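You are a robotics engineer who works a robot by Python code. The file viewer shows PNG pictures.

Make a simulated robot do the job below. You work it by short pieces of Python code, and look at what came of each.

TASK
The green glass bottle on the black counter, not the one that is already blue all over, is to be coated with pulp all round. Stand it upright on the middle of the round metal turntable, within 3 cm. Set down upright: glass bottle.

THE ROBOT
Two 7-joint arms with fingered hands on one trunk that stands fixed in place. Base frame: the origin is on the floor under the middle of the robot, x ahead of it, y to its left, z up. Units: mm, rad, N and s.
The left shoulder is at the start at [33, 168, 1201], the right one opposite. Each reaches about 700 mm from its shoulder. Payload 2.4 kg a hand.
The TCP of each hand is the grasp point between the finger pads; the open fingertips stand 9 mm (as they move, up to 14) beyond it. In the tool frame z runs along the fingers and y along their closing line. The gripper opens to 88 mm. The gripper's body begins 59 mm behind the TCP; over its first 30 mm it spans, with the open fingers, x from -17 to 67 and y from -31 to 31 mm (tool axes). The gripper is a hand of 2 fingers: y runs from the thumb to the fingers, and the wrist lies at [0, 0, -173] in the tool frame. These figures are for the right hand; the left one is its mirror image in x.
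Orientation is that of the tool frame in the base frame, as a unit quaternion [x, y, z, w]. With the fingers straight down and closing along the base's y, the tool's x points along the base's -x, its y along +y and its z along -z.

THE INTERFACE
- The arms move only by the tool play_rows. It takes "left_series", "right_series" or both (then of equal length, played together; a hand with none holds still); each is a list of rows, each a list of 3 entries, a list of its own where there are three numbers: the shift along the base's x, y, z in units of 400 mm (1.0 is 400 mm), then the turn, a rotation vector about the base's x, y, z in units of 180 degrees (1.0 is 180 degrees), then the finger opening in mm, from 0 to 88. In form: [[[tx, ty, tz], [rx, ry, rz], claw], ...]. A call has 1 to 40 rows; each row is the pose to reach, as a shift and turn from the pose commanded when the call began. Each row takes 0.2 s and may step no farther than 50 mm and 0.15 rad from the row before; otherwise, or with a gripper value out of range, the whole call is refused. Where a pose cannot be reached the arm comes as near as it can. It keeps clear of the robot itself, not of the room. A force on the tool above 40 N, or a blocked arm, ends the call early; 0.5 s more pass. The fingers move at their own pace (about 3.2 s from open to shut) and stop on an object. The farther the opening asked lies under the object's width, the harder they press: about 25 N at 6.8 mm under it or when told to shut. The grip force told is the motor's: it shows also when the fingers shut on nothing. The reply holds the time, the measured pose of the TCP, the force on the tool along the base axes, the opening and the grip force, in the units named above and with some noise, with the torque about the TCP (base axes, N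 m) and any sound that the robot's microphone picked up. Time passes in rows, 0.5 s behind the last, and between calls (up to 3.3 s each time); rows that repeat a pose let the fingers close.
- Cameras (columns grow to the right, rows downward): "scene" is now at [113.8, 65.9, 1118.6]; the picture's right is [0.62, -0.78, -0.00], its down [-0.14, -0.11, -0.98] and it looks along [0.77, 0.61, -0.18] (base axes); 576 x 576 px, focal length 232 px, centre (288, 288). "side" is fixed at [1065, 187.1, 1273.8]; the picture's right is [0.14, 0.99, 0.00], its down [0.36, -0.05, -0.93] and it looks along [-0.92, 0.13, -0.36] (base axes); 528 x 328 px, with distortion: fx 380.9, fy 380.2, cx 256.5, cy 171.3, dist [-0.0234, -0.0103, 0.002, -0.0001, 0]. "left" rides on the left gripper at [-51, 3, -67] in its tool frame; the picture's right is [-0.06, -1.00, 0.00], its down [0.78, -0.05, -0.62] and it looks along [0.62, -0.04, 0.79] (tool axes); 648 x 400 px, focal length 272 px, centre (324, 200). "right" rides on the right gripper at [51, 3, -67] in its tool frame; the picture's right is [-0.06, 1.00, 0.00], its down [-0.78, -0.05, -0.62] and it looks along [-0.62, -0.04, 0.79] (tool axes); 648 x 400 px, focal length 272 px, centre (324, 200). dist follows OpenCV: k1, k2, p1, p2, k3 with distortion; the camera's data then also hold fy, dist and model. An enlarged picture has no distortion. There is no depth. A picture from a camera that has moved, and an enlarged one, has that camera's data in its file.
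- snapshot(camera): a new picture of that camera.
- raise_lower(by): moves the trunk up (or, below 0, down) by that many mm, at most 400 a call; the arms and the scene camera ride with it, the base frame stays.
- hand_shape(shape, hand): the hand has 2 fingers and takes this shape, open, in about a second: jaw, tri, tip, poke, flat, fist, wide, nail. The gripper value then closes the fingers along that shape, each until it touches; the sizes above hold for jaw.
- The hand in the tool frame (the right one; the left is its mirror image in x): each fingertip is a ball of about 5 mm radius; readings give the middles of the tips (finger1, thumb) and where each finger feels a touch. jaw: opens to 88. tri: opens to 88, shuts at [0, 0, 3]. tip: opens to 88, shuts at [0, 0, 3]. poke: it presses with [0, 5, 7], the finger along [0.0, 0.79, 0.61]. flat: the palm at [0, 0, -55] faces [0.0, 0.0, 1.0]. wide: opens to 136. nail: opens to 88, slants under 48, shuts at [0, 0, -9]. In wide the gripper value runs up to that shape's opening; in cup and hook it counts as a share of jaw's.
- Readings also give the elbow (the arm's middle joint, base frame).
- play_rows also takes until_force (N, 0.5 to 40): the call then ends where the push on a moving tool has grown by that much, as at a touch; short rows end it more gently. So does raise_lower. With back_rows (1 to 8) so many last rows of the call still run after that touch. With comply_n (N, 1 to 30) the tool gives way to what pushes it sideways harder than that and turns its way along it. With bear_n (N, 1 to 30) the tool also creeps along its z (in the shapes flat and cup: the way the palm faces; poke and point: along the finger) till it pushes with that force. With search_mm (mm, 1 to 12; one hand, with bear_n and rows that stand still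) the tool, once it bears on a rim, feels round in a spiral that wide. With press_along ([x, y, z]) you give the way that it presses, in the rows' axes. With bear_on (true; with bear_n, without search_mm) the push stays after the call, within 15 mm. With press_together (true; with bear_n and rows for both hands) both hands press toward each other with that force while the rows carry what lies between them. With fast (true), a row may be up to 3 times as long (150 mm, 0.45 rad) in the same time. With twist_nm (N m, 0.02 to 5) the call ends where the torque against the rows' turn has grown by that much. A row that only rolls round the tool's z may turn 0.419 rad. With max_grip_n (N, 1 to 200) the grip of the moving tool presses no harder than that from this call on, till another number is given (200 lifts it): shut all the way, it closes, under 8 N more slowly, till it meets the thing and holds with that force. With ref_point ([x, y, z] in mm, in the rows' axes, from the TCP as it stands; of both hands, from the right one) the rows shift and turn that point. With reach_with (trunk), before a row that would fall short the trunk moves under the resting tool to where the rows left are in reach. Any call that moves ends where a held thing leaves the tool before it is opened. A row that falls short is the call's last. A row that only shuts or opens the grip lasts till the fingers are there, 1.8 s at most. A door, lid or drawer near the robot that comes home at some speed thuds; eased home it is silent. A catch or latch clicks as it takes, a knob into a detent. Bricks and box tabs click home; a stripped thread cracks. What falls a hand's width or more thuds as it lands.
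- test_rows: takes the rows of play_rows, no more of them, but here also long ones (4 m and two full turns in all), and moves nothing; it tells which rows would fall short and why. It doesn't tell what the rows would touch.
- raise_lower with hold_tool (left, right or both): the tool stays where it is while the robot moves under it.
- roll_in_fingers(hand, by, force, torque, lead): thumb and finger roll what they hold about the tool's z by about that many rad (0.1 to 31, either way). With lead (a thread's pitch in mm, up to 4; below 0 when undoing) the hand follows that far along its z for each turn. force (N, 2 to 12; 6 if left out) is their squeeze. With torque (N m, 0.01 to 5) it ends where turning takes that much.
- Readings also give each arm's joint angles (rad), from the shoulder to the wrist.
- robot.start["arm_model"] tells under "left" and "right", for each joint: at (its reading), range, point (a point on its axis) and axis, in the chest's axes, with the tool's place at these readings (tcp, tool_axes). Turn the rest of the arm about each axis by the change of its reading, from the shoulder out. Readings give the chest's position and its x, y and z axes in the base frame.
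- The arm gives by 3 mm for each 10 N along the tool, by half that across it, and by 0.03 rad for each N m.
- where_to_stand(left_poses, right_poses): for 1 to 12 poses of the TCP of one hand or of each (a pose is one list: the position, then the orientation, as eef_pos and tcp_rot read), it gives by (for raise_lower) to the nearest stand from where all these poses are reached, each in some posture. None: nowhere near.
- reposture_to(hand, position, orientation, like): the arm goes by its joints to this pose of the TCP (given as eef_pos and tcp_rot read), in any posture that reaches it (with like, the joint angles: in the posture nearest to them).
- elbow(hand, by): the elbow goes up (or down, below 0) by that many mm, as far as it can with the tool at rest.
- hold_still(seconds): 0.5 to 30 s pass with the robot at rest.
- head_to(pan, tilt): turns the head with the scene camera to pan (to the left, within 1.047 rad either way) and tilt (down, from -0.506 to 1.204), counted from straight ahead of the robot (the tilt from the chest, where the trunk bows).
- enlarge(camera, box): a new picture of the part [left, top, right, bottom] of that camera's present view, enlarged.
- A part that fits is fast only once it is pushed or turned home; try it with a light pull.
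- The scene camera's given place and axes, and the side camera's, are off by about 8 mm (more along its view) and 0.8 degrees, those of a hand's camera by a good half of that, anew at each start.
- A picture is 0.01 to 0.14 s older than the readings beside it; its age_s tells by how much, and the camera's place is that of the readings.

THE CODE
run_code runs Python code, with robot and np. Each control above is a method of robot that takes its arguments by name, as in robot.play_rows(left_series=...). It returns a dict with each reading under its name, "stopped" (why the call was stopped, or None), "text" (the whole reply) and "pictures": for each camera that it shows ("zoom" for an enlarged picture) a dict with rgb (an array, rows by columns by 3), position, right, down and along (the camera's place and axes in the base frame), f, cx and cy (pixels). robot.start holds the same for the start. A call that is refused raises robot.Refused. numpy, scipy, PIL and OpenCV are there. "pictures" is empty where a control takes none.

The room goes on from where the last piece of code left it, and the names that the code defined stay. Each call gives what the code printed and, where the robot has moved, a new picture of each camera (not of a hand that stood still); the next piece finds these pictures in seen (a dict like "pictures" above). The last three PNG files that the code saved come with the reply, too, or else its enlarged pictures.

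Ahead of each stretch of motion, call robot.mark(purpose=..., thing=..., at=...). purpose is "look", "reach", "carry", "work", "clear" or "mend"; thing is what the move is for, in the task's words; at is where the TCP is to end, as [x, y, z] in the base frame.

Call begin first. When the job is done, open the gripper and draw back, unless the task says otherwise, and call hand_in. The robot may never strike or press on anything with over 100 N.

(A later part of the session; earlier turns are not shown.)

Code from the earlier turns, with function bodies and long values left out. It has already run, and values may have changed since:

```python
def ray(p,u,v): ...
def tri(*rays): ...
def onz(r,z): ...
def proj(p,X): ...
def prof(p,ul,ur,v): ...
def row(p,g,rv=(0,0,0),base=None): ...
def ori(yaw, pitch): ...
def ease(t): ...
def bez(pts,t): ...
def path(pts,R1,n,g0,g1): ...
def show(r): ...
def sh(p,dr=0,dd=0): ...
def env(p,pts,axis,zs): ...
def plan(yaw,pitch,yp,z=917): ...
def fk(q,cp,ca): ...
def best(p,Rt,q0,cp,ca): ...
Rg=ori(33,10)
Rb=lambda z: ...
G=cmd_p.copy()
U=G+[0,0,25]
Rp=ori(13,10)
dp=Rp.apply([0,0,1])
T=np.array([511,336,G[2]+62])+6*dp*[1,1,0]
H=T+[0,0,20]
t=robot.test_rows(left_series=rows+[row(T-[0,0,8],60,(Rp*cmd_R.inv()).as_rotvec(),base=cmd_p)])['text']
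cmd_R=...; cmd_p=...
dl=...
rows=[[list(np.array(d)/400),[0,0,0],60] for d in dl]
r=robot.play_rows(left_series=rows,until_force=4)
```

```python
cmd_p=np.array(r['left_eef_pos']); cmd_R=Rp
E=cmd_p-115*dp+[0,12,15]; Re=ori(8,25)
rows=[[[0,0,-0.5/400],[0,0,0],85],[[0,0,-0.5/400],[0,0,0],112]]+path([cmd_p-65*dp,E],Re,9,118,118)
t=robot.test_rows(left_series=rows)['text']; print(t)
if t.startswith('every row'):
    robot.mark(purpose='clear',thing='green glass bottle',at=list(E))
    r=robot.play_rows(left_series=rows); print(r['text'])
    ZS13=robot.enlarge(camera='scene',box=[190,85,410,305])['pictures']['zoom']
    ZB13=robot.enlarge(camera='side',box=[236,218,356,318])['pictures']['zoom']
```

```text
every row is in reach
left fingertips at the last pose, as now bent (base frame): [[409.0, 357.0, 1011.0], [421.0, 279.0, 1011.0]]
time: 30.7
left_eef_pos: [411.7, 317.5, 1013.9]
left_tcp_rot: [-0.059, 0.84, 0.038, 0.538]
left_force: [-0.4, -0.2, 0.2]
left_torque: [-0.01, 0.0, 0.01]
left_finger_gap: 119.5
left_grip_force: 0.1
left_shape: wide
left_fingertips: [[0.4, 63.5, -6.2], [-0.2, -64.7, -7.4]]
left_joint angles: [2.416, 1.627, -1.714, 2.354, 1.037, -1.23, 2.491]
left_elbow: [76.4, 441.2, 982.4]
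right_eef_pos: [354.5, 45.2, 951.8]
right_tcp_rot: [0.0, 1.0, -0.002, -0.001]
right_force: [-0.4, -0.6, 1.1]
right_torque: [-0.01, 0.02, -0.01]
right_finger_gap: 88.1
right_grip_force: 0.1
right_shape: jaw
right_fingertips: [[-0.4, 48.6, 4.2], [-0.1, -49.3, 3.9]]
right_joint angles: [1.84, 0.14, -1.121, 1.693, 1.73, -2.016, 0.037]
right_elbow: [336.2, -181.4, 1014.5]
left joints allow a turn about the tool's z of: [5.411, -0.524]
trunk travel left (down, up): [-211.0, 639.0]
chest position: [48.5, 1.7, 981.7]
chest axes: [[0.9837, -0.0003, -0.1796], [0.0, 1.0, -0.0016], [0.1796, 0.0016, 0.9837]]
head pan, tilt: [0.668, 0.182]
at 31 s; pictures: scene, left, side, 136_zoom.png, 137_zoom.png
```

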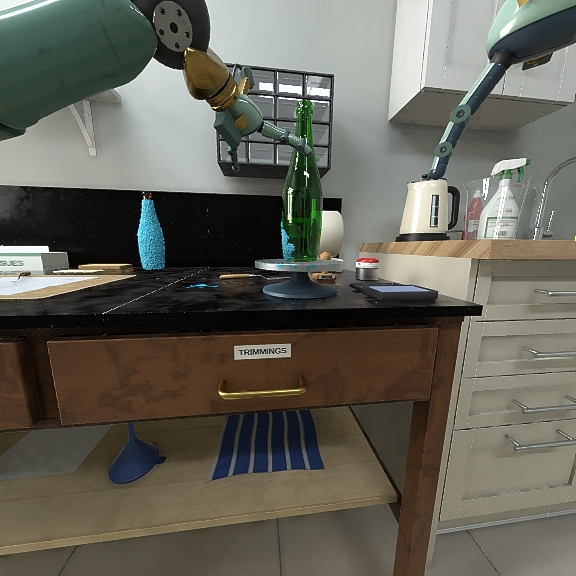

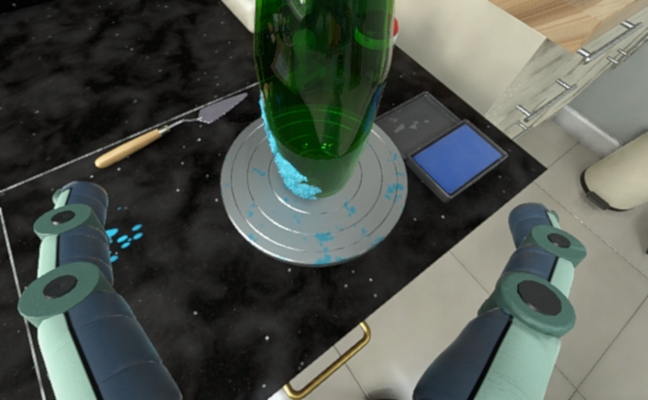

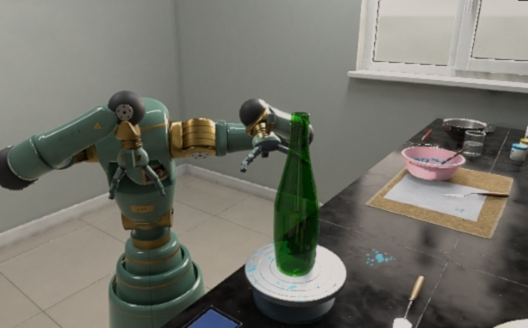

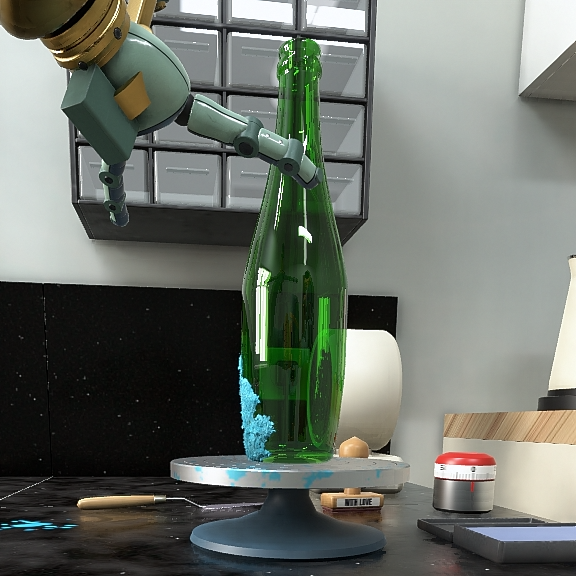

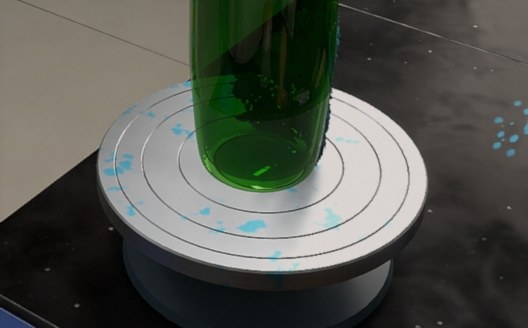

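Request:
hand_in()

```text
Handed in.
```

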